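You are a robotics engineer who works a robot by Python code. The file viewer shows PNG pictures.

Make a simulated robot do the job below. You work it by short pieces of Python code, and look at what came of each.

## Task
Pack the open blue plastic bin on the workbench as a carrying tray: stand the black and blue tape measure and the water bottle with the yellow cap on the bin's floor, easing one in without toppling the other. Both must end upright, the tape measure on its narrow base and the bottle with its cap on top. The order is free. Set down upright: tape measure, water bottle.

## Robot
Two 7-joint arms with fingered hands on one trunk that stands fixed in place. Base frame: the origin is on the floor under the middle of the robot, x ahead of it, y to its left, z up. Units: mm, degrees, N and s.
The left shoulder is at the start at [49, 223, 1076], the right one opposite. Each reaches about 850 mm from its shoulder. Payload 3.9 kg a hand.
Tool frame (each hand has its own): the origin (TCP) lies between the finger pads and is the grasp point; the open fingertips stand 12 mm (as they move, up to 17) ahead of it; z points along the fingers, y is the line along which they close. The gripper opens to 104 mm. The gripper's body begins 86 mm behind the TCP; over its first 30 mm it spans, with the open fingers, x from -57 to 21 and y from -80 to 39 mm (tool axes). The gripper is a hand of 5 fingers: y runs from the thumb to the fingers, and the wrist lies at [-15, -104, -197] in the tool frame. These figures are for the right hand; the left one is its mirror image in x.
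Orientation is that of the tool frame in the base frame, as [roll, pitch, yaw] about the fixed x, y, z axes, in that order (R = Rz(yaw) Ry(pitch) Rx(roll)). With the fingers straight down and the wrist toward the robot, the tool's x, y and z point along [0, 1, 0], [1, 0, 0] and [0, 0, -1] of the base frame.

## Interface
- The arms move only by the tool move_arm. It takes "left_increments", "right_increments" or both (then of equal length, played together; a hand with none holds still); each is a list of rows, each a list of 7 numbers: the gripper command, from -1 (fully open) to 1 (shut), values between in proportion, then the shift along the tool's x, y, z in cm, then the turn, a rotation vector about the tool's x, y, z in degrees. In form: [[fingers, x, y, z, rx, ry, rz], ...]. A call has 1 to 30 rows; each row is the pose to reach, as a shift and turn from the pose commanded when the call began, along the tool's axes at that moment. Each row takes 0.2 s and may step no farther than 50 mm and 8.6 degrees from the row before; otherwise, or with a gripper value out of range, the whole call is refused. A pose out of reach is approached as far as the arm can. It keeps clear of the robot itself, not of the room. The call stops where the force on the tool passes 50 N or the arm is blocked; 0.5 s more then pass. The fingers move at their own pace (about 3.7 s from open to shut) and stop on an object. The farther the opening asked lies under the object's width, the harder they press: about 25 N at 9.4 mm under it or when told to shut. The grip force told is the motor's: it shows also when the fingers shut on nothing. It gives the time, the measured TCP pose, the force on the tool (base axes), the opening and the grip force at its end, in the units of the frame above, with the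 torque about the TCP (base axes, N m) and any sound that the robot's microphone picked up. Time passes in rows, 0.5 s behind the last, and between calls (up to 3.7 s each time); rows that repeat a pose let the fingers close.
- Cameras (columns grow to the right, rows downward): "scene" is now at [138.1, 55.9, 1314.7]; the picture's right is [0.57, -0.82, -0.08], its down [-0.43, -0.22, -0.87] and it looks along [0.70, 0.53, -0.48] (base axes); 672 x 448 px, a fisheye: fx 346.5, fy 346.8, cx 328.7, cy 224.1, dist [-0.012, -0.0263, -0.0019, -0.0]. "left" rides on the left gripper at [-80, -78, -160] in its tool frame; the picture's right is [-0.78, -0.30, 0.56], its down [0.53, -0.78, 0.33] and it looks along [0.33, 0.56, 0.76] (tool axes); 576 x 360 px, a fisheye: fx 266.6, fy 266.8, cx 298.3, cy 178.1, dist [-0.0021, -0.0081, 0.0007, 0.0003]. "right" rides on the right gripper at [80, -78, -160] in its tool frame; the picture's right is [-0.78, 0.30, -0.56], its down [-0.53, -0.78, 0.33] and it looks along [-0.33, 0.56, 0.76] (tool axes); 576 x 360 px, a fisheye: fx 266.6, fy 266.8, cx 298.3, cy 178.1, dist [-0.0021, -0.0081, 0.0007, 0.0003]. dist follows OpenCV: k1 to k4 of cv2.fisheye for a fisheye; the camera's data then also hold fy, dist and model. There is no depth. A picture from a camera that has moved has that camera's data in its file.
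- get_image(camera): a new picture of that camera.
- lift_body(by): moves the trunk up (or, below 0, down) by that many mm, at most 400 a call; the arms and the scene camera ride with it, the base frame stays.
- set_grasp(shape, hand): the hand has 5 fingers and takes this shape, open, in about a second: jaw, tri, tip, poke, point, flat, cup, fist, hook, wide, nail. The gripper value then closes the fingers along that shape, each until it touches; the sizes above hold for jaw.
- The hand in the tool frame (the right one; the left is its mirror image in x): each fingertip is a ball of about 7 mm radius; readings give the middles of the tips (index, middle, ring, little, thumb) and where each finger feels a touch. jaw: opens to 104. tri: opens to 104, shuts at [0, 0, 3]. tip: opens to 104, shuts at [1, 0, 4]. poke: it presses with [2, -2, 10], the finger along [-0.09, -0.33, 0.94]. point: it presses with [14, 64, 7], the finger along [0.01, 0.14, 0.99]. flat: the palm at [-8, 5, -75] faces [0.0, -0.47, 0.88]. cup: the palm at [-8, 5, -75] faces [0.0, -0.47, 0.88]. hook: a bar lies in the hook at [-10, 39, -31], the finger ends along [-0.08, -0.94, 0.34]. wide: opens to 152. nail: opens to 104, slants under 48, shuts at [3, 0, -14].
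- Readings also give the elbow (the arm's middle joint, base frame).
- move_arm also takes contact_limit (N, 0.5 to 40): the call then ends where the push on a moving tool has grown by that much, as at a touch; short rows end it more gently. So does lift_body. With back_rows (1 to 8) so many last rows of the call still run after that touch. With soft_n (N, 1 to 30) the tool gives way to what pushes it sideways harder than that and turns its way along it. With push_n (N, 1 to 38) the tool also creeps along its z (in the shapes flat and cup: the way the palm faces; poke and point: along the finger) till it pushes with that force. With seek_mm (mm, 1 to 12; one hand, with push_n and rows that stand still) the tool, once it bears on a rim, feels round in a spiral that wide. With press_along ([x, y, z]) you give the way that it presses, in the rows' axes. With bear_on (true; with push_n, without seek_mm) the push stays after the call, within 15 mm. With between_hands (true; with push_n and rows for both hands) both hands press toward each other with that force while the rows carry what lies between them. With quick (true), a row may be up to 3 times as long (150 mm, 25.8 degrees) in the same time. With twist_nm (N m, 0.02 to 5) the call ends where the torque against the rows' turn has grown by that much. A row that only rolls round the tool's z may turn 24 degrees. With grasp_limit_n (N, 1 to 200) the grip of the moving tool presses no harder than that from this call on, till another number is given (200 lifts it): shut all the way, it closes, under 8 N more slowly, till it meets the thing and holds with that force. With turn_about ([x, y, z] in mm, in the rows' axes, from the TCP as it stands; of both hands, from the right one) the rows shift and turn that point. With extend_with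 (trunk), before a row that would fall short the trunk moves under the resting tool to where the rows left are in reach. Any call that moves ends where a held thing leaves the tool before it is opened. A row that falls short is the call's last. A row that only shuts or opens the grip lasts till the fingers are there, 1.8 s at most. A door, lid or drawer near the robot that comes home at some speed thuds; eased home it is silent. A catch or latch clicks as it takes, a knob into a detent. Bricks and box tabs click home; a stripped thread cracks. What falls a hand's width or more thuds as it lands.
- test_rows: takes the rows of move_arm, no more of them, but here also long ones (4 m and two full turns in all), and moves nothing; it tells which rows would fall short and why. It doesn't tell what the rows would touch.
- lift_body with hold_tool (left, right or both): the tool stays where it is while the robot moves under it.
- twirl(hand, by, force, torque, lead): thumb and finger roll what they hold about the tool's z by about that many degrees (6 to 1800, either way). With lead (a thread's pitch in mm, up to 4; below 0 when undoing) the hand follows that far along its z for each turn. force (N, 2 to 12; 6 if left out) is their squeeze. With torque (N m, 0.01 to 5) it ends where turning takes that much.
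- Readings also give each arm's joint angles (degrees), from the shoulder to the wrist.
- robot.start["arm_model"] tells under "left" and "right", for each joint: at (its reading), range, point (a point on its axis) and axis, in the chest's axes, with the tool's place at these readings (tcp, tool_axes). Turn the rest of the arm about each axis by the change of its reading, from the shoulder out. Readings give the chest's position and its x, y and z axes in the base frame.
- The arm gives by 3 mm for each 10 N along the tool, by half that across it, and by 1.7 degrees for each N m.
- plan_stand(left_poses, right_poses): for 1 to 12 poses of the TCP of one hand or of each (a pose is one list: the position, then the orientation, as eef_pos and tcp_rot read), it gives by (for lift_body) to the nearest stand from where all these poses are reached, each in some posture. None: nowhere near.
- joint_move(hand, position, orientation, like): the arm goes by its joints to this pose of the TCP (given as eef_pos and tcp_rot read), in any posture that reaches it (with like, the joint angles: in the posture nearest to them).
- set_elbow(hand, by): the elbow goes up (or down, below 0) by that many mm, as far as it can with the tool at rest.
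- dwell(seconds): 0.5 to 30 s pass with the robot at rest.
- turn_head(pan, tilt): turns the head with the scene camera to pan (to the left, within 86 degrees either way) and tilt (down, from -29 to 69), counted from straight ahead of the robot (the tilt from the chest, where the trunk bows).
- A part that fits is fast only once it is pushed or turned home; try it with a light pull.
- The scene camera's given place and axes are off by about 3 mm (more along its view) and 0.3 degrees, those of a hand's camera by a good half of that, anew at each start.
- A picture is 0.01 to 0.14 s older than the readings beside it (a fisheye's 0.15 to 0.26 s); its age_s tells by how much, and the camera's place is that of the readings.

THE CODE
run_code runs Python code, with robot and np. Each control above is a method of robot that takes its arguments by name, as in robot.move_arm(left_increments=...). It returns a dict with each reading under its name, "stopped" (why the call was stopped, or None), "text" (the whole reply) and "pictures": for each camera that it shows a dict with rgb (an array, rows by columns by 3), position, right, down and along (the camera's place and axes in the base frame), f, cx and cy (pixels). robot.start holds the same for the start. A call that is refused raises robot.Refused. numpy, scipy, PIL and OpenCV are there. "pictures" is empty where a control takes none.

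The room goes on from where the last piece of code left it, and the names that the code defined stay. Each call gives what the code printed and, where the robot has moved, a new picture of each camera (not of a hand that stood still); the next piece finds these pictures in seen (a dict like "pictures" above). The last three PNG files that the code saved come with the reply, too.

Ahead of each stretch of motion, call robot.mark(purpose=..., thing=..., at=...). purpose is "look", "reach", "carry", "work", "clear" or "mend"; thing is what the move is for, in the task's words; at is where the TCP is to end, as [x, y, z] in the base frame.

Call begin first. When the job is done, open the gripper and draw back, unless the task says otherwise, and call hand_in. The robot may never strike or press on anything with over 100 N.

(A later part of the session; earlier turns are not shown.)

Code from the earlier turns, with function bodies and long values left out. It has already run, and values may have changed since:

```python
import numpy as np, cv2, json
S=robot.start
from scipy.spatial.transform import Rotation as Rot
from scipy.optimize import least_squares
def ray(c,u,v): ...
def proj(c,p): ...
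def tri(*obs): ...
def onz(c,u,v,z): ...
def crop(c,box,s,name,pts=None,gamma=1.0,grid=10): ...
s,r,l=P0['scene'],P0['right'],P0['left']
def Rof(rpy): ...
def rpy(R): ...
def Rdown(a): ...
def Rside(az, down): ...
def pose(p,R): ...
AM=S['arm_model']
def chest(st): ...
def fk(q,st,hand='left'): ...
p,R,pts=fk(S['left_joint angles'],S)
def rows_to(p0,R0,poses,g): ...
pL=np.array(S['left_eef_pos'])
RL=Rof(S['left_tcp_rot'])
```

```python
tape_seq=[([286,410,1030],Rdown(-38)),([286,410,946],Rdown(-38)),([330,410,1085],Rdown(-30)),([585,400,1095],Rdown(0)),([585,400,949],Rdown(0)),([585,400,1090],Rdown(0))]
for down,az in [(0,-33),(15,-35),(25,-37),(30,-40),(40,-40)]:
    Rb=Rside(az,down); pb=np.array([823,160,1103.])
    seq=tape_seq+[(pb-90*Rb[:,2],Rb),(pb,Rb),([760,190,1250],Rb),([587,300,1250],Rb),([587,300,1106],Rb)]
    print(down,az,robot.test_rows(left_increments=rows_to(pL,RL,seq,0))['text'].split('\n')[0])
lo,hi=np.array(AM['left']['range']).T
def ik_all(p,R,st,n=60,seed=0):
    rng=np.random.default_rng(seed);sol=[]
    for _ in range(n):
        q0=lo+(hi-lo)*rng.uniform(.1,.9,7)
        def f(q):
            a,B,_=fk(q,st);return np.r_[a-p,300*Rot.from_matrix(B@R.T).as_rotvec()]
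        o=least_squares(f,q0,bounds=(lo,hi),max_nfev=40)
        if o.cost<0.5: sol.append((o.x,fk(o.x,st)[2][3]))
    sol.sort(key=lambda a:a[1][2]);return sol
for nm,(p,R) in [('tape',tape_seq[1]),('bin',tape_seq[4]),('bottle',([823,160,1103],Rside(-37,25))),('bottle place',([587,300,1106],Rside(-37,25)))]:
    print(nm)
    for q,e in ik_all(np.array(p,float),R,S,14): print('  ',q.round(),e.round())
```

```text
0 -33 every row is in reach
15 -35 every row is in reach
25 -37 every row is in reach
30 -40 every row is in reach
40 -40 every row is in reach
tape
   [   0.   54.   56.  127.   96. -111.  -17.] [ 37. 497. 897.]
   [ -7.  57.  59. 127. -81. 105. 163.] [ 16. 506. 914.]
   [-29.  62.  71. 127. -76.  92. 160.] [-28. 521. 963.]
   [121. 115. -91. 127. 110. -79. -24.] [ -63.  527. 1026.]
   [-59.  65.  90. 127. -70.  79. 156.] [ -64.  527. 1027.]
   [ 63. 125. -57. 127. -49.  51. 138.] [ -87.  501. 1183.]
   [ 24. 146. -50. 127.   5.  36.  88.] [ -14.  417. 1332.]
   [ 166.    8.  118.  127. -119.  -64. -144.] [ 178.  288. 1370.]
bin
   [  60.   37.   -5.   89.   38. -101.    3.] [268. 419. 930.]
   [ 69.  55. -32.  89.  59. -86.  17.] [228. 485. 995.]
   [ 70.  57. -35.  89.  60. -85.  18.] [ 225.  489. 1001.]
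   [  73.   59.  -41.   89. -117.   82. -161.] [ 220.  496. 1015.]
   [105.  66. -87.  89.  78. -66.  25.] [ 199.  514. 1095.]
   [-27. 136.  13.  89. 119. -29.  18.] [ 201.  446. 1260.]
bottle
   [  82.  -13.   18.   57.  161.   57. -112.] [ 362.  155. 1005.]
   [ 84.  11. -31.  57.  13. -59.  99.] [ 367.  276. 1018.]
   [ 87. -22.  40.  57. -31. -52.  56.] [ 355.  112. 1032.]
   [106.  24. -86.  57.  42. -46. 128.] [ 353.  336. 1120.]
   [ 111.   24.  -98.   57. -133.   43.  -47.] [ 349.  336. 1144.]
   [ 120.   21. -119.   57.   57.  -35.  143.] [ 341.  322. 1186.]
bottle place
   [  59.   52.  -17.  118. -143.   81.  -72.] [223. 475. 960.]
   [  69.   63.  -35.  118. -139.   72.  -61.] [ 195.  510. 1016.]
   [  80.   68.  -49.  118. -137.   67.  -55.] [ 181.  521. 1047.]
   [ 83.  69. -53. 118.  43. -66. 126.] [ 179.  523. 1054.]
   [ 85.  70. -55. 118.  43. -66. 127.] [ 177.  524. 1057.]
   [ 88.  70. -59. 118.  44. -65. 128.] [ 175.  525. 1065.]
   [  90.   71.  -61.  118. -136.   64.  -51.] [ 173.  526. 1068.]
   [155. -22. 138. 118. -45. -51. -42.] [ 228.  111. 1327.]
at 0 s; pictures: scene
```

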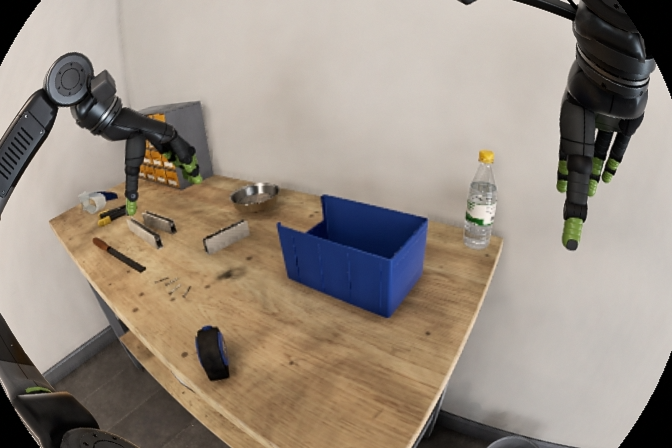

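```python
from scipy.spatial.transform import Slerp
from scipy.ndimage import gaussian_filter1d
cmd={'p':pL.copy(),'R':RL.copy(),'g':-1.0}
def gw(w): return float(np.clip(1-2*w/104.,-1,1))
def plan(wps,n,blend=25):
    ps=[cmd['p']]+[np.array(w[0],float) for w in wps]; Rs=[cmd['R']]+[w[1] for w in wps]
    d=[max(np.linalg.norm(ps[i+1]-ps[i]),5.5*np.degrees(Rot.from_matrix(Rs[i].T@Rs[i+1]).magnitude()),1e-3) for i in range(len(wps))]
    sk=np.r_[0,np.cumsum(d)];N=1000;ss=np.linspace(0,sk[-1],N)
    P=np.stack([np.interp(ss,sk,[p[k] for p in ps]) for k in range(3)],1)
    V=(Rot.from_matrix(Rs[0]).inv()*Slerp(sk,Rot.from_matrix(np.array(Rs)))(np.clip(ss,0,sk[-1]))).as_rotvec()
    X=np.c_[P,V]
    if len(wps)>1 and blend:
        Xp=np.r_[2*X[0]-X[:0:-1],X,2*X[-1]-X[-2::-1]]
        X=gaussian_filter1d(Xp,blend/(sk[-1]/N),axis=0)[N-1:2*N-1]
    t=np.linspace(0,1,400);v=np.minimum(1,np.minimum(t,1-t)/0.25)+1e-3;u=np.cumsum(v);u=(u-u[0])/(u[-1]-u[0])
    uu=np.interp(np.arange(1,n+1)/n,t,u)*sk[-1]
    Y=np.stack([np.interp(uu,ss,X[:,k]) for k in range(6)],1)
    return [(y[:3],Rs[0]@Rot.from_rotvec(y[3:]).as_matrix()) for y in Y]
def steps(poses):
    pp=[(cmd['p'],cmd['R'])]+poses
    return max(np.linalg.norm(pp[i+1][0]-pp[i][0]) for i in range(len(poses))),max(np.degrees(Rot.from_matrix(pp[i][1].T@pp[i+1][1]).magnitude()) for i in range(len(poses)))
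def show(o):
    print('\n'.join(x for x in o['text'].split('\n') if not x.startswith('right_')))
def run(poses,g=None,**kw):
    global last
    g=cmd['g'] if g is None else g
    o=robot.move_arm(left_increments=rows_to(cmd['p'],cmd['R'],poses,g),**kw)
    cmd['g']=g[-1] if hasattr(g,'__len__') else g
    if o['stopped']: cmd['p']=np.array(o['left_eef_pos']);cmd['R']=Rof(o['left_tcp_rot'])
    else: cmd['p']=np.array(poses[-1][0],float);cmd['R']=poses[-1][1]
    last=o;show(o);return o
Rt=Rdown(-38.4)
ps=plan([([286,410,1015],Rt)],9);print(steps(ps))
robot.mark(purpose='reach',thing='tape measure',at=[286,410,946])
o=run(ps,gw(72))
```

```text
(np.float64(26.15078619089407), np.float64(5.6870307923854515))
time: 2.9
left_eef_pos: [285.9, 409.5, 1014.4]
left_tcp_rot: [179.8, -0.1, 51.7]
left_ft_force: [0.3, -0.1, 0.1]
left_wrist_torque: [0.0, -0.01, 0.02]
left_width: 72.8
left_grasp_force: 0.1
left_shape: jaw
left_fingertips: [[-6.0, 42.2, 4.0], [10.8, 43.2, 4.3], [26.7, 43.6, -0.6], [41.7, 43.9, -13.3], [0.3, -43.7, 3.8]]
left_joint angles: [80.6, 116.5, -50.9, 122.9, 126.2, -71.9, -27.1]
left_elbow: [-74.2, 525.2, 1128.7]
left joints allow a turn about the tool's z of: [70.0, -190.0]
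trunk travel left (down, up): [-198.0, 194.0]
chest position: [9.0, 1.5, 1080.0]
chest axes: [[0.9909, -0.0003, -0.1344], [0.0, 1.0, -0.002], [0.1344, 0.002, 0.9909]]
head pan, tilt: [34.9, 22.2]
at 3 s; pictures: scene, left
```

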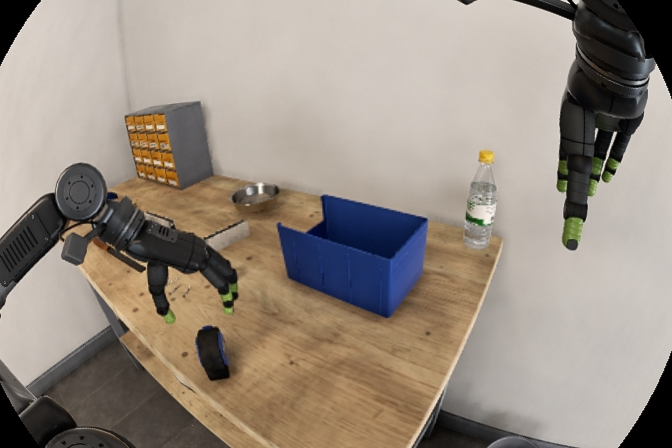

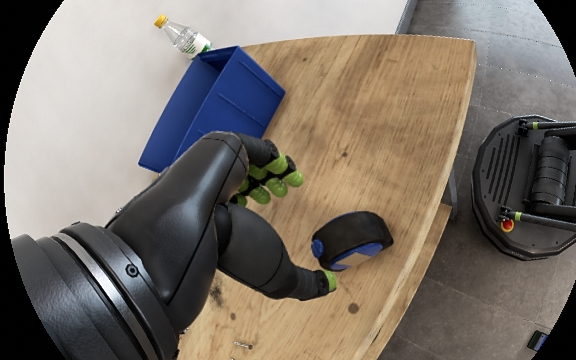

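```python
P1=dict(seen)
def tape_pts(c,ang,z0=900):
    a=np.radians(ang);n=np.array([np.cos(a),np.sin(a),0]);u=np.array([-np.sin(a),np.cos(a),0]);c=np.array([c[0],c[1],z0+35.]);out=[]
    for t in np.radians(np.arange(0,360,10)):
        for sg in(-1,1):
            out.append(c+sg*15*n+35*(np.cos(t)*u+np.sin(t)*np.array([0,0,1])))
    for sg in(-1,1):
        out.append(c+sg*20*n)
        for k in np.linspace(-33,33,12): out.append(c+sg*15*n+k*u-[0,0,35])
    return np.array(out)
def tips(o): return np.array(o['left_eef_pos'])+np.array(o['left_fingertips'])@Rof(o['left_tcp_rot']).T
tp=tape_pts((286,410),-38.4)
crop(P1['left'],(240,150,410,310),6,'a.png',np.r_[tp,tips(last)],gamma=0.6)
crop(P1['scene'],(140,250,260,395),7,'b.png',np.r_[tp,tips(last)],gamma=0.6)
print(tri((P1['left'],317.5,247.5),(l,444,248.5)), tri((P1['left'],353.5,308),(l,428.2,290.3)))
```

```text
(array([299.5, 424.5, 959.1]), [1.3, 1.3]) (array([262. , 474.6, 891.2]), [1.2, 1.2])
at 3 s; pictures: a.png, b.png
```

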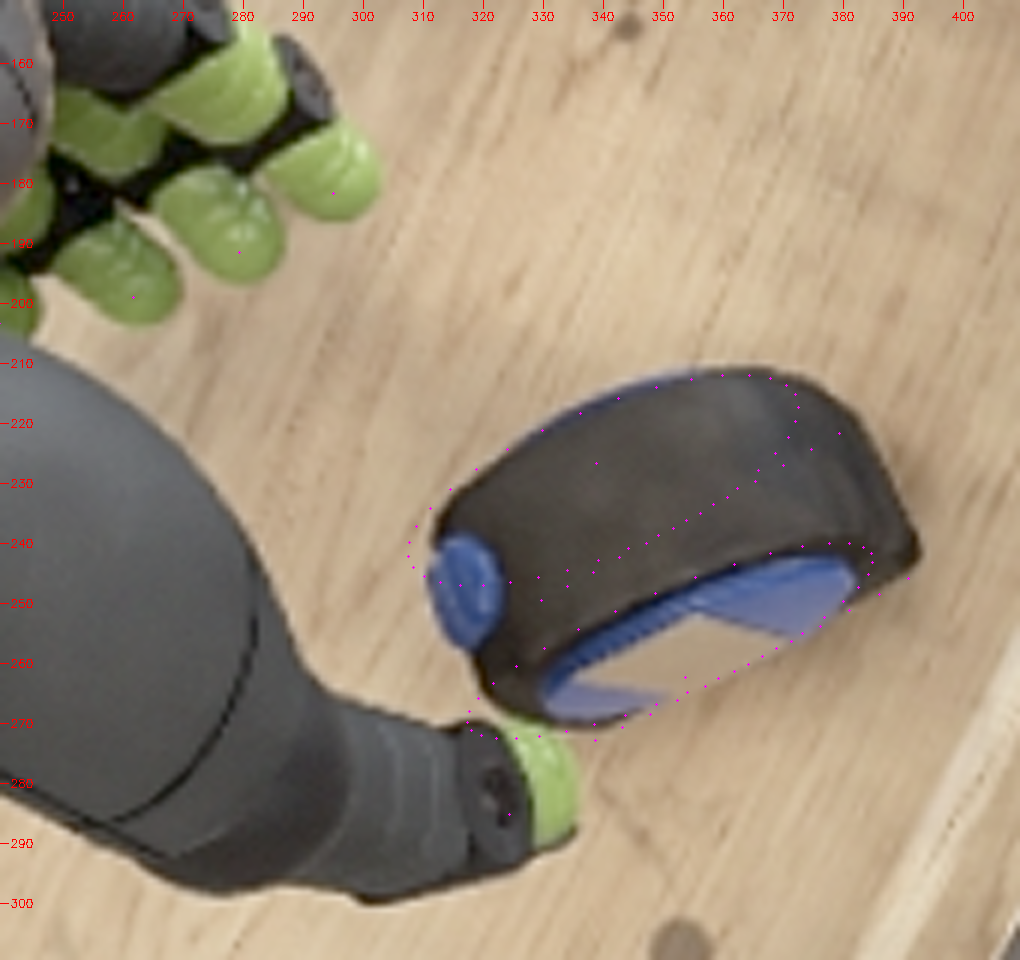

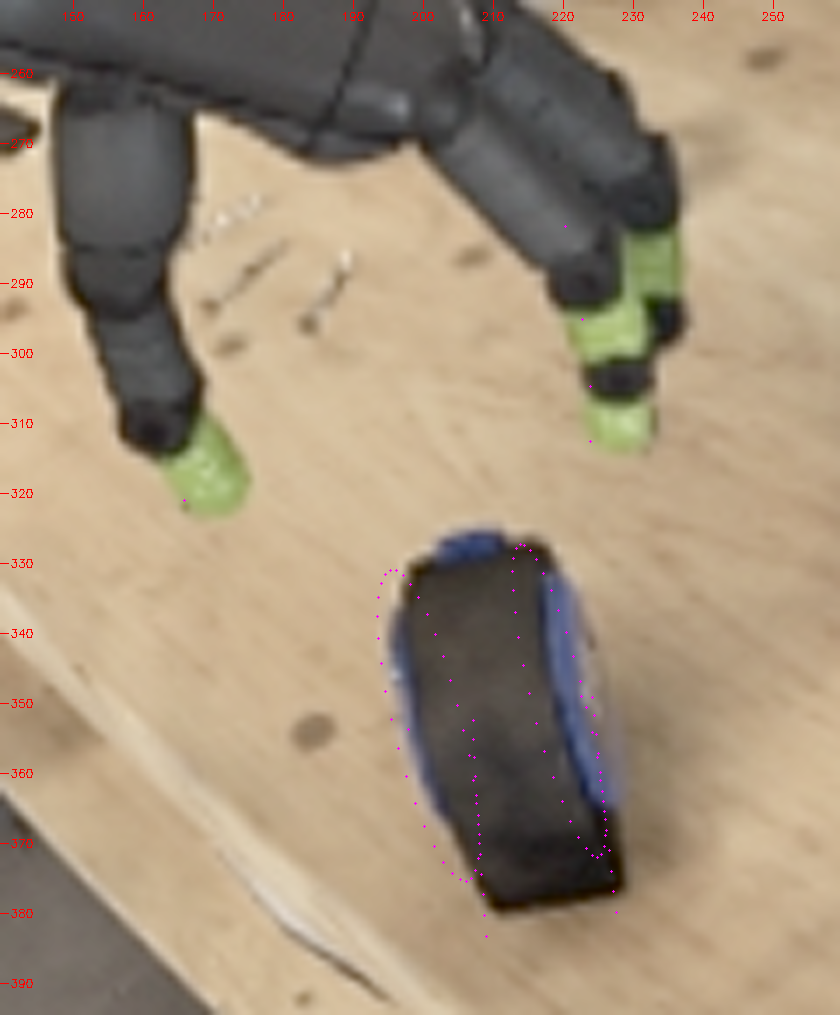

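```python
pg=np.array([282.5,405.3,945.])
ps=plan([(pg,Rt)],6)
robot.mark(purpose='reach',thing='tape measure',at=pg.tolist())
o=run(ps+[ps[-1]]*2,[gw(72)]*3+[gw(62)]*3+[1,1],grasp_limit_n=20)
```

```text
time: 6.8
left_eef_pos: [284.3, 403.3, 945.3]
left_tcp_rot: [179.8, -0.1, 51.7]
left_ft_force: [0.7, -0.5, -0.2]
left_mean force: [0.27, 0.12, 0.18]
left_wrist_torque: [-0.02, -0.06, 0.03]
left_width: 23.3
left_grasp_force: 20.2
left_shape: jaw
left_fingertips: [[-4.5, 18.6, 4.9], [10.8, 19.1, 4.3], [27.8, 18.6, -0.2], [43.4, 15.8, -12.5], [-0.6, -22.0, 2.8]]
left_touch: [[-6.4, 14.9, 4.2], [10.8, 13.8, 4.3], [27.4, 12.7, 0.5], -, [-1.0, -17.7, 2.7]]
left_joint angles: [80.0, 120.1, -65.1, 128.8, 121.6, -59.2, -32.4]
left_elbow: [-90.7, 513.2, 1129.3]
left joints allow a turn about the tool's z of: [100.0, -40.0]
trunk travel left (down, up): [-198.0, 194.0]
chest position: [9.1, 1.5, 1080.0]
chest axes: [[0.9909, -0.0003, -0.1345], [0.0, 1.0, -0.002], [0.1345, 0.002, 0.9909]]
head pan, tilt: [34.9, 22.2]
at 7 s; pictures: scene, left
```

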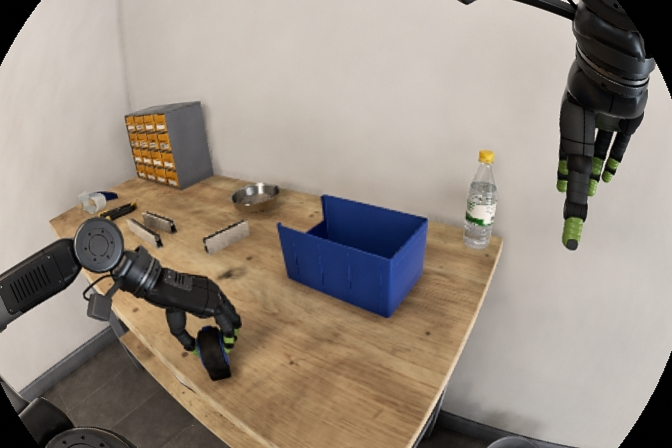

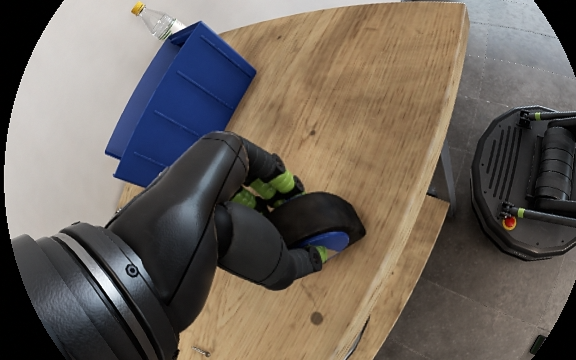

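```python
P2=dict(seen);G1=last
crop(P2['left'],(230,150,390,310),6,'a.png',np.r_[tp,tips(last)],gamma=0.55)
crop(P2['scene'],(140,270,260,395),8,'b.png',np.r_[tp,tips(last)],gamma=0.55)
def boxpts(x0,x1,y0,y1,z0,z1,sk=0):
    out=[]
    for t in np.linspace(0,1,25):
        for z in(z0,z1):
            out+= [[x0+(x1-x0)*t,y0,z],[x0+(x1-x0)*t+sk,y1,z],[x0+sk*t,y0+(y1-y0)*t,z],[x1+sk*t,y0+(y1-y0)*t,z]]
        for x,y in [(x0,y0),(x1,y0),(x0+sk,y1),(x1+sk,y1)]: out.append([x,y,z0+(z1-z0)*t])
    return np.array(out)
bp=boxpts(513,657,231,460,900,1025,6)
crop(P1['left'],(125,5,300,185),6,'c.png',bp,gamma=0.7)
```

```text
at 7 s; pictures: a.png, b.png, c.png
```

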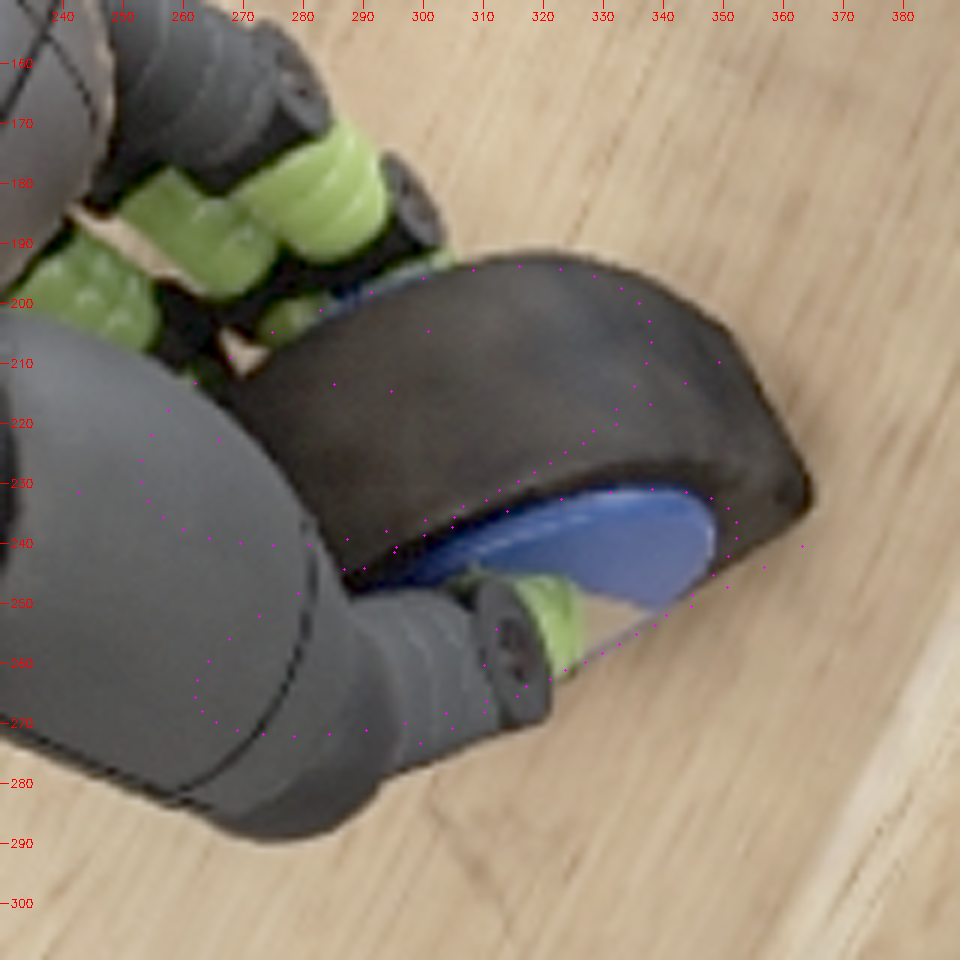

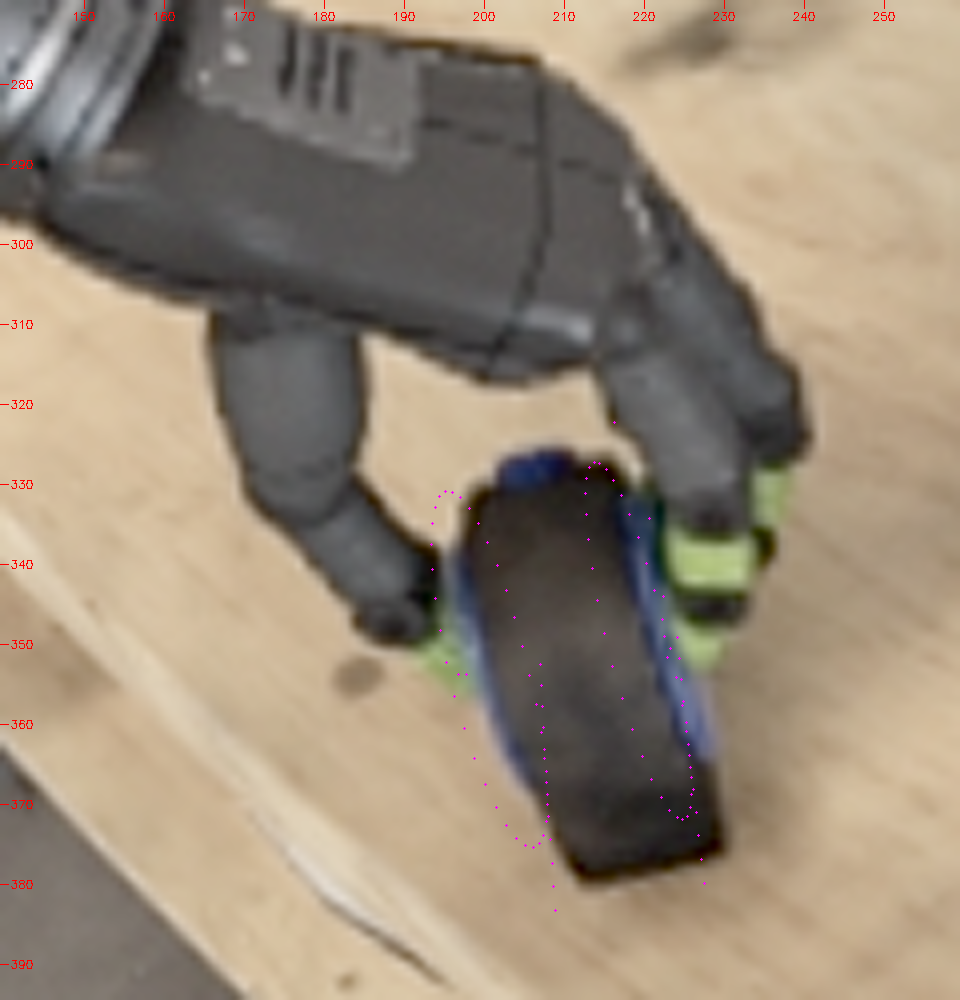

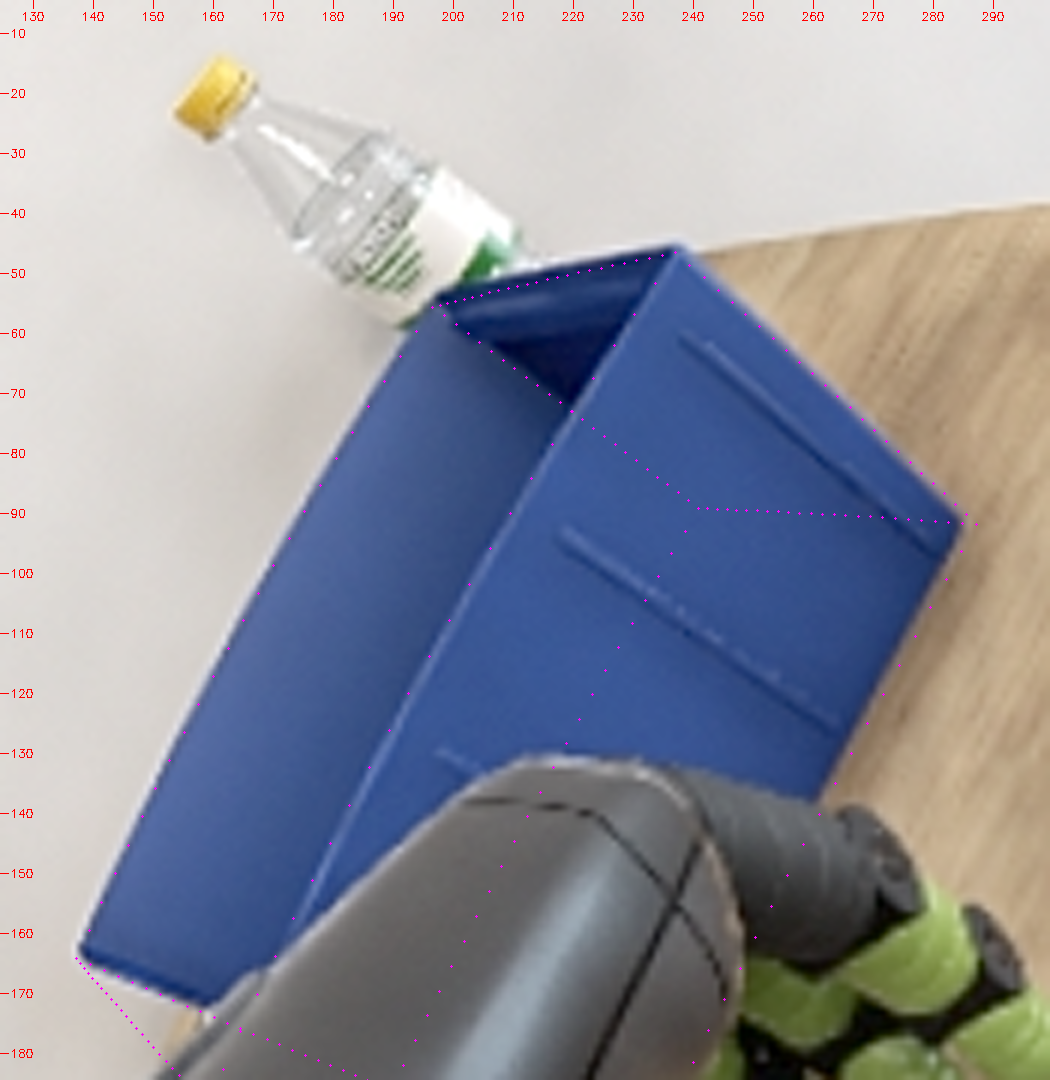

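```python
print('front wall top far',tri((r,87,26),(l,323,89)))
print('lip',tri((l,410,15),(P1['left'],205,62)))
print('cap',tri((r,269.7,9.7),(P1['left'],160.5,21)),tri((r,269.7,9.7),(P1['left'],160.5,21),(s,486,156.5)))
Rp=Rdown(-1.5)
ps=plan([([286,405,1010],Rt),([420,398,1100],Rdown(-20)),([586,387,1100],Rp)],16);print(steps(ps))
t=robot.test_rows(left_increments=rows_to(cmd['p'],cmd['R'],ps+[([586,387,948],Rp)],1))['text'];print(t)
if t.startswith('every row'):
    robot.mark(purpose='carry',thing='tape measure',at=[586,387,949])
    o=run(ps,1)
```

```text
front wall top far (array([654.5, 458.6, 967.5]), [0.2, 0.2])
lip (array([ 638. ,  239.1, 1009.1]), [1.8, 1.8])
cap (array([ 817.3,  160.1, 1107.6]), [0.0, 0.0]) (array([ 816.5,  160.5, 1107.7]), [0.6, 0.1, 0.7])
(np.float64(32.735619599717744), np.float64(3.7252770036510694))
every row is in reach
left fingertips at the last pose, as now bent (base frame): [[606.0, 380.0, 944.0], [606.0, 396.0, 944.0], [606.0, 412.0, 948.0], [604.0, 428.0, 960.0], [565.0, 385.0, 945.0]]
time: 11.2
left_eef_pos: [587.2, 385.0, 1099.9]
left_tcp_rot: [179.9, 0.2, 88.7]
left_ft_force: [0.3, -0.2, -2.5]
left_wrist_torque: [-0.04, 0.0, 0.01]
left_width: 22.8
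left_grasp_force: 19.7
left_shape: jaw
left_fingertips: [[-4.5, 18.6, 4.9], [10.8, 19.1, 4.3], [27.8, 18.6, -0.2], [42.6, 14.5, -11.9], [-0.5, -23.3, 3.2]]
left_touch: [[-5.3, 14.5, 3.5], [11.3, 14.0, 3.0], [27.0, 13.2, -0.3], -, [0.1, -17.7, 2.9]]
left_joint angles: [95.6, 48.5, -39.6, 77.4, 61.9, -101.0, 13.7]
left_elbow: [275.9, 461.4, 1084.3]
left joints allow a turn about the tool's z of: [70.0, -120.0]
trunk travel left (down, up): [-198.0, 194.0]
chest position: [10.8, 1.6, 1080.7]
chest axes: [[0.9906, -0.0003, -0.1364], [0.0, 1.0, -0.0019], [0.1364, 0.0019, 0.9906]]
head pan, tilt: [34.9, 22.2]
at 11 s; pictures: scene, left
```

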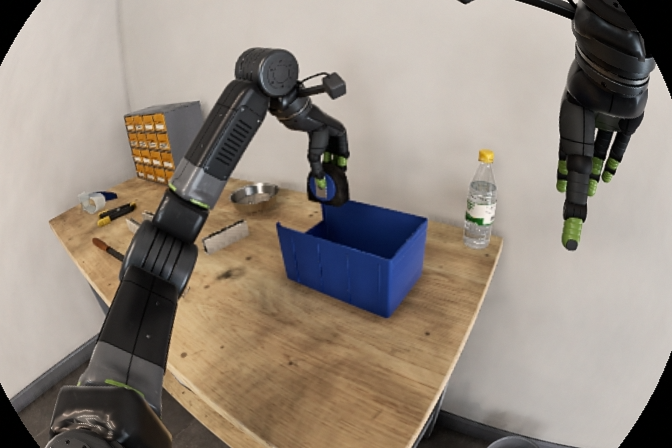

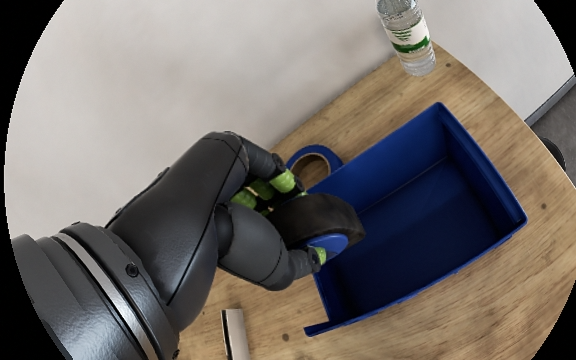

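```python
P3=dict(seen);G2=last
c=P3['left']
foot=np.array([[587+dx,389+dy,903] for dx in(-18,18) for dy in np.linspace(-35,35,15)])
crop(c,(280,90,540,345),4,'a.png',np.r_[bp,foot],gamma=0.5)
for nm,u,v in [('far right',440,101),('near right',527.5,221),('near left',307,337)]: print(nm,onz(c,u,v,1025))
print(tri((c,440,101),(r,175,58.5),(l,406,2.5),(P1['left'],197,54)))
print(tri((c,527.5,221),(r,114.5,115.5),(l,460,39),(P1['left'],238,45)))
print(tri((c,307,337),(l,337,121)))
```

```text
far right [ 653.7  227.8 1025. ]
near right [ 508.   232.7 1025. ]
near left [ 512.9  462.7 1025. ]
(array([ 654.1,  229.2, 1026.3]), [1.5, 1.1, 2.1, 0.8])
(array([ 509.5,  232.3, 1026.6]), [1.7, 2.1, 2.2, 2.5])
(array([ 512.7,  460.6, 1027.9]), [0.2, 0.2])
at 11 s; pictures: a.png
```

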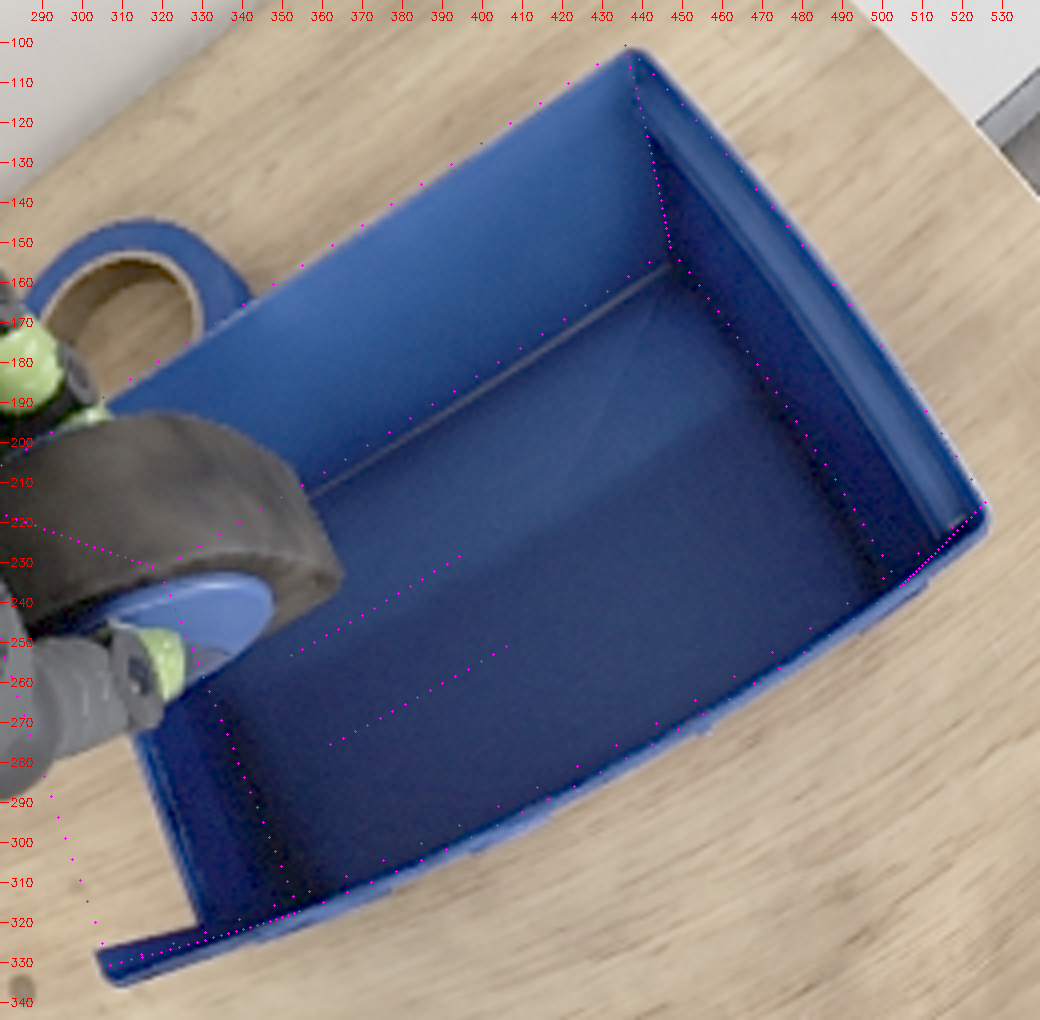

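```python
robot.mark(purpose='carry',thing='tape measure',at=[582,387,948])
ps=plan([([580.5,389,1060],Rp),([580.5,389,962],Rp)],9,blend=15);print(steps(ps))
o=run(ps,1)
f=np.array(o['left_ft_force'])
if not o['stopped'] and np.hypot(f[0],f[1])<2 and f[2]<-1 and o['left_elbow'][2]>975:
    o=run([(np.array([580.5,389,z]),Rp) for z in np.arange(960,941,-1.5)],1,contact_limit=2.5)
```

```text
(np.float64(20.500624097270393), np.float64(4.1424259982292347e-32))
time: 13.6
left_eef_pos: [579.8, 387.5, 961.8]
left_tcp_rot: [179.9, 0.2, 88.7]
left_ft_force: [-0.3, 0.1, -2.0]
left_wrist_torque: [-0.03, -0.02, 0.01]
left_width: 22.8
left_grasp_force: 19.9
left_shape: jaw
left_fingertips: [[-4.5, 18.6, 4.9], [10.8, 19.1, 4.3], [27.8, 18.6, -0.2], [42.6, 14.5, -11.9], [-0.5, -23.3, 3.2]]
left_touch: [[-5.2, 13.8, 4.4], [10.6, 13.7, 4.4], [27.4, 13.1, -0.1], -, [0.7, -18.6, 3.2]]
left_joint angles: [74.0, 57.8, -39.3, 91.1, 62.8, -84.9, 19.6]
left_elbow: [227.2, 492.1, 1013.3]
left joints allow a turn about the tool's z of: [90.0, -140.0]
trunk travel left (down, up): [-198.0, 194.0]
chest position: [10.7, 1.7, 1080.7]
chest axes: [[0.9907, -0.0003, -0.1363], [0.0, 1.0, -0.002], [0.1363, 0.002, 0.9907]]
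head pan, tilt: [34.9, 22.2]
time: 16.4
left_eef_pos: [580.6, 387.9, 948.6]
left_tcp_rot: [179.9, 0.2, 88.7]
left_ft_force: [-0.2, -0.7, -0.7]
left_wrist_torque: [0.0, -0.02, -0.01]
left_width: 23.0
left_grasp_force: 19.7
left_shape: jaw
left_fingertips: [[-4.0, 18.3, 4.3], [10.3, 17.4, 3.5], [28.2, 19.1, -0.2], [42.6, 14.5, -11.9], [-0.5, -23.3, 3.2]]
left_touch: [[-6.3, 14.1, 4.1], [11.1, 14.2, 4.2], [28.1, 12.8, -0.1], -, [0.1, -18.5, 2.8]]
left_joint angles: [72.0, 58.2, -39.3, 91.6, 62.4, -83.2, 19.8]
left_elbow: [222.3, 492.8, 1010.1]
left joints allow a turn about the tool's z of: [100.0, -140.0]
trunk travel left (down, up): [-198.0, 194.0]
chest position: [10.3, 1.5, 1080.6]
chest axes: [[0.9907, -0.0003, -0.136], [0.0, 1.0, -0.0018], [0.136, 0.0018, 0.9907]]
head pan, tilt: [34.9, 22.2]
stopped in row 11 (left hand): the force on the tool changed by as much as was asked; the commanded pose now lies on the row's line, as far along as the tool got
at 16 s; pictures: scene, left
```

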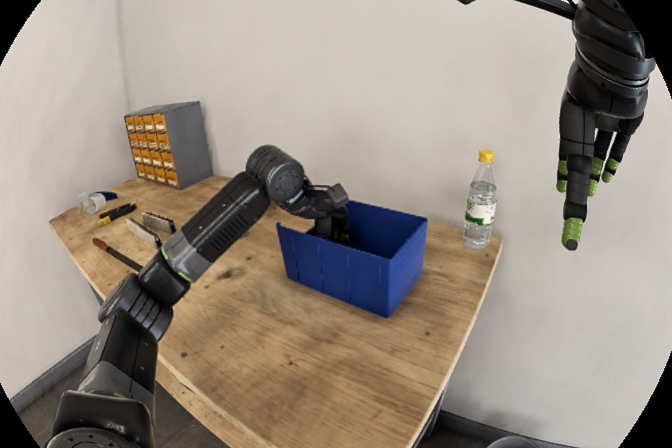

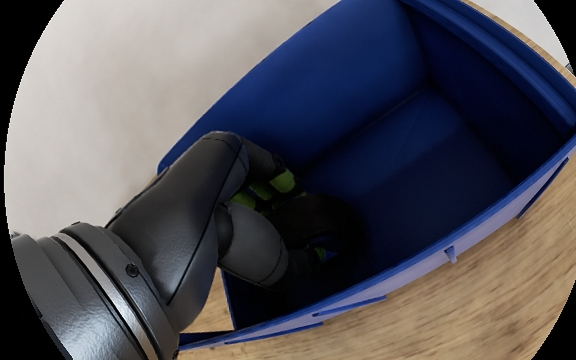

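```python
cmd['R']=Rp
p=cmd['p'].copy()
robot.mark(purpose='clear',thing='tape measure',at=[p[0],p[1],1100])
ps=[(p,Rp)]*2+plan([([p[0],p[1],1100],Rp)],8)
o=run(ps,gw(54))
if not o['stopped']:
    robot.mark(purpose='reach',thing='water bottle',at=[818,160,1103])
    o=robot.set_grasp(shape='tri',hand='left');last=o;show(o);cmd['g']=-1
```

```text
time: 19.8
left_eef_pos: [579.5, 386.4, 1099.6]
left_tcp_rot: [180.0, 0.2, 88.7]
left_ft_force: [0.4, -0.9, 0.1]
left_wrist_torque: [0.0, 0.0, 0.01]
left_width: 52.9
left_grasp_force: 0.0
left_shape: jaw
left_fingertips: [[-6.2, 34.3, 3.6], [11.3, 34.0, 4.3], [27.9, 34.0, 1.2], [42.7, 36.9, -11.3], [0.0, -35.4, 3.1]]
left_joint angles: [94.9, 49.2, -38.7, 78.6, 62.1, -101.6, 13.9]
left_elbow: [272.3, 466.6, 1079.2]
left joints allow a turn about the tool's z of: [70.0, -120.0]
trunk travel left (down, up): [-198.0, 194.0]
chest position: [10.5, 1.4, 1080.7]
chest axes: [[0.9907, -0.0002, -0.1362], [0.0, 1.0, -0.0016], [0.1362, 0.0016, 0.9907]]
head pan, tilt: [34.9, 22.2]
time: 20.7
left_eef_pos: [579.5, 386.2, 1099.6]
left_tcp_rot: [179.9, 0.1, 88.7]
left_ft_force: [0.8, 0.5, 0.7]
left_wrist_torque: [-0.01, -0.02, -0.04]
left_width: 104.0
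left_grasp_force: 0.1
left_shape: tri
left_fingertips: [[-8.5, 58.7, 3.1], [9.1, 59.0, 4.1], [25.2, -7.6, -52.1], [36.8, -9.1, -56.9], [1.3, -58.3, 2.1]]
left_joint angles: [94.9, 49.2, -38.7, 78.7, 62.1, -101.6, 14.0]
left_elbow: [272.3, 466.6, 1079.2]
trunk travel left (down, up): [-198.0, 194.0]
chest position: [10.5, 1.4, 1080.7]
chest axes: [[0.9907, -0.0002, -0.1362], [0.0, 1.0, -0.0017], [0.1362, 0.0016, 0.9907]]
head pan, tilt: [34.9, 22.2]
at 21 s; pictures: scene, left
```

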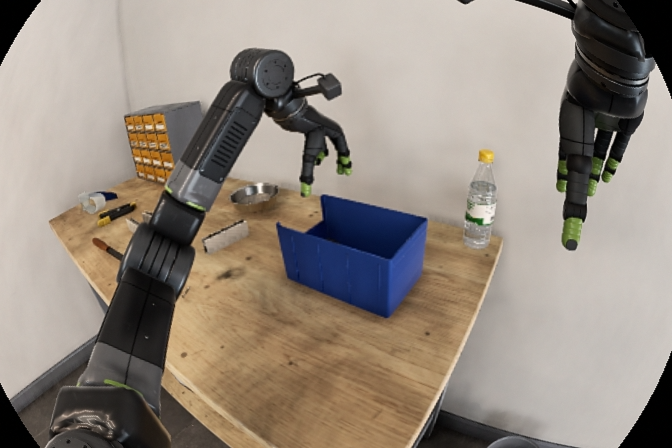

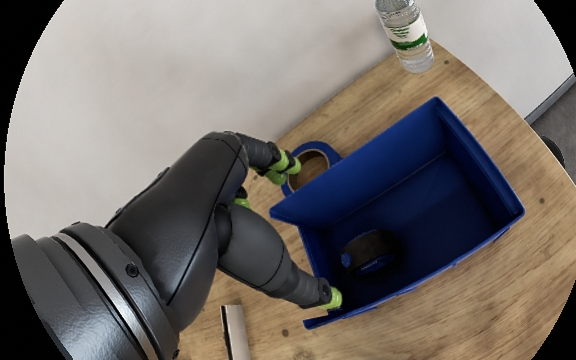

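```python
P4=dict(seen)
def capblob(c):
    h=cv2.cvtColor(c['rgb'],cv2.COLOR_RGB2HSV);u,v=proj(c,capguess)[0]
    m=((h[...,0]>17)&(h[...,0]<30)&(h[...,1]>105)&(h[...,2]>110)).astype(np.uint8)
    n,lab,st,ce=cv2.connectedComponentsWithStats(m)
    k=min([i for i in range(1,n) if st[i,4]>25],key=lambda i:np.hypot(ce[i][0]-u,ce[i][1]-v))
    hull=cv2.convexHull(np.argwhere(lab==k)[:,::-1].astype(np.int32));M=cv2.moments(hull)
    return M['m10']/M['m00'],M['m01']/M['m00']
capguess=np.array([817,160,1107.])
obs=[(c,*capblob(c)) for c in (r,P1['left'],P2['left'],s)]
print([o[1:] for o in obs]);print(tri(*obs[:3]),tri(*obs))
def ring(x,y,z,rad,n=24): return np.array([[x+rad*np.cos(t),y+rad*np.sin(t),z] for t in np.linspace(0,2*np.pi,n,endpoint=False)])
def bottle_pts(x,y,z0=900): return np.concatenate([ring(x,y,z0+h,rad) for h,rad in [(8,31),(65,32),(110,32),(197,15.5),(217,15)]])
crop(P4['left'],(340,0,470,100),8,'a.png',bottle_pts(818,160),gamma=1)
crop(P4['left'],(270,85,540,345),4,'b.png',np.r_[tape_pts((580,391),-1.5,903),ring(583,300,903,32,60)],gamma=0.5)
crop(P1['left'],(140,0,230,70),10,'c.png',bottle_pts(818,160),gamma=1.3)
for down,az in [(25,-37),(30,-38),(35,-39),(40,-40),(45,-42),(50,-44)]:
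    Rb=Rside(az,down); pb=np.array([820,160,1105.])
    seq=[(pb-80*Rb[:,2],Rb),(pb,Rb),(pb+[-4,0,40],Rb),([740,200,1265],Rb),([583,300,1265],Rb),([583,300,1106],Rb),([530,330,1170],Rb)]
    print(down,az,robot.test_rows(left_increments=rows_to(cmd['p'],cmd['R'],seq,0))['text'].split('\n')[0], np.linalg.norm(pb+Rb@[15,-104,-197]-[49,222,1075]).round())
```

```text
[(269.72734627831716, 9.157766990291263), (159.874213836478, 21.129979035639412), (136.89743589743588, 7.995726495726495), (485.94444444444446, 156.13071895424838)]
(array([ 819.9,  160.9, 1107.4]), [0.2, 1.2, 1.1]) (array([ 819.2,  161.2, 1107.4]), [0.3, 1.3, 1.1, 0.5])
25 -37 every row is in reach 571.0
30 -38 every row is in reach 579.0
35 -39 every row is in reach 589.0
40 -40 every row is in reach 600.0
45 -42 every row is in reach 612.0
50 -44 every row is in reach 625.0
at 21 s; pictures: scene, a.png, b.png, c.png
```

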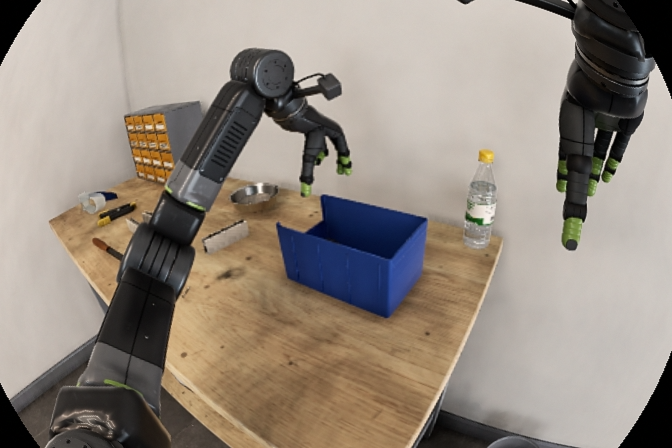

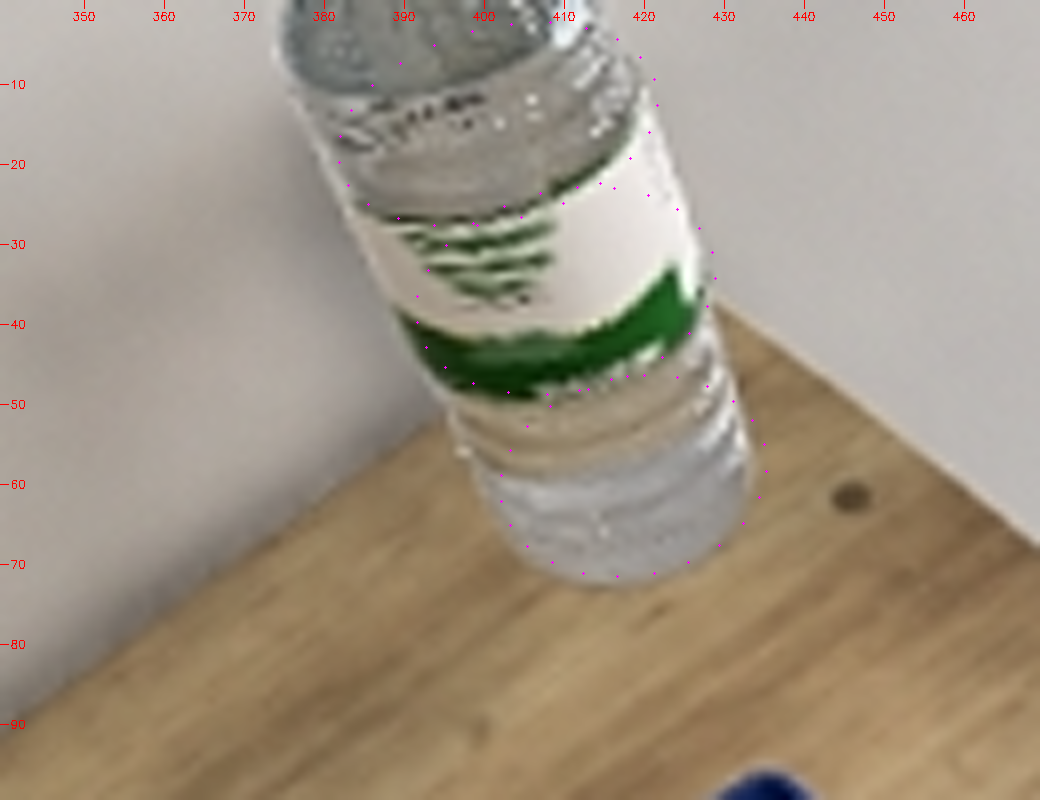

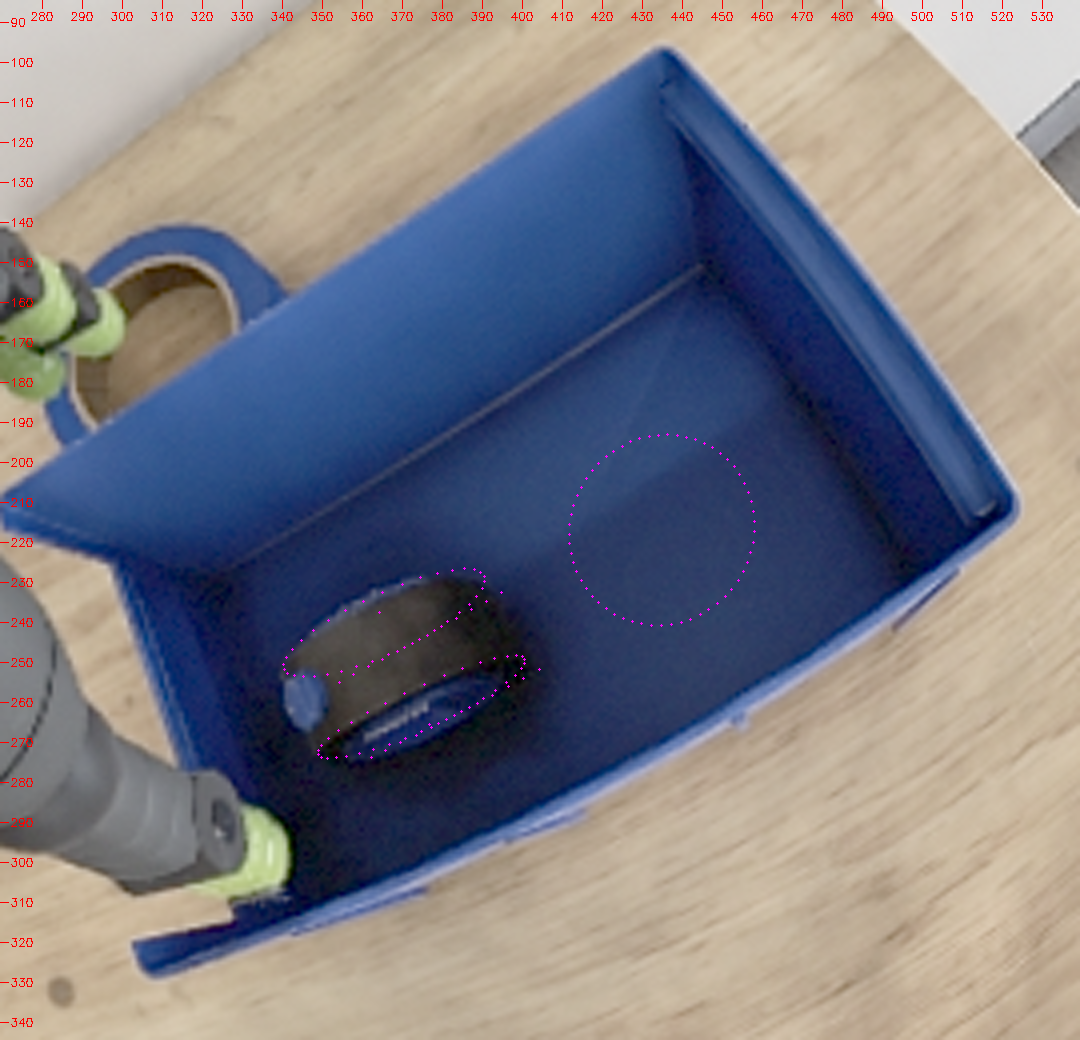

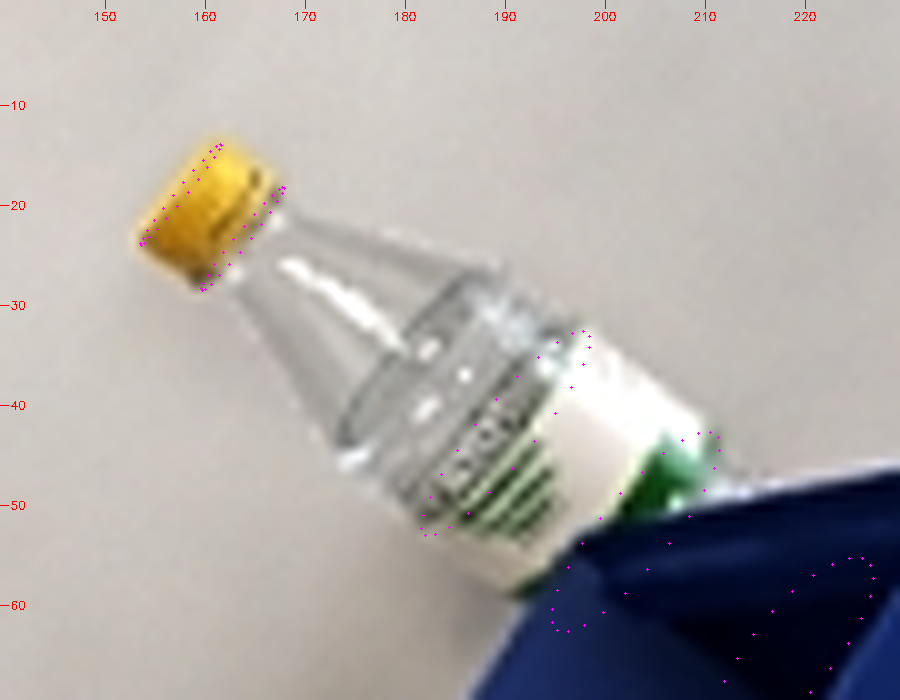

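```python
Rb=Rside(-40,40); capc=np.array([819.5,161.3,1105.5]); pb=capc-2.5*Rb[:,2]
cmd['p']=np.array(last['left_eef_pos'])
ps=plan([(pb-65*Rb[:,2],Rb)],14);print(steps(ps))
robot.mark(purpose='reach',thing='water bottle',at=pb.round(1).tolist())
o=run(ps,gw(66));print(cmd['p'],rpy(Rb))
```

```text
(np.float64(26.813883324235576), np.float64(6.718360875375962))
time: 23.9
left_eef_pos: [781.4, 195.0, 1149.9]
left_tcp_rot: [-179.8, 50.0, 140.2]
left_ft_force: [0.2, 0.5, 0.0]
left_wrist_torque: [0.04, -0.01, -0.02]
left_width: 68.8
left_grasp_force: 0.1
left_shape: tri
left_fingertips: [[-8.4, 39.8, 4.3], [8.2, 40.3, 3.4], [24.9, -6.5, -56.5], [35.8, -8.3, -62.2], [-0.1, -41.0, 2.2]]
left_joint angles: [96.2, 17.1, -38.4, 57.0, 28.0, -76.0, 86.9]
left_elbow: [365.6, 309.4, 1086.2]
left joints allow a turn about the tool's z of: [100.0, -30.0]
trunk travel left (down, up): [-198.0, 194.0]
chest position: [11.5, 0.4, 1081.3]
chest axes: [[0.9906, -0.0001, -0.1367], [0.0, 1.0, -0.0007], [0.1367, 0.0007, 0.9906]]
head pan, tilt: [34.9, 22.2]
[ 779.889374    194.53726166 1148.88816365] [-180.   50.  140.]
at 24 s; pictures: scene, left
```

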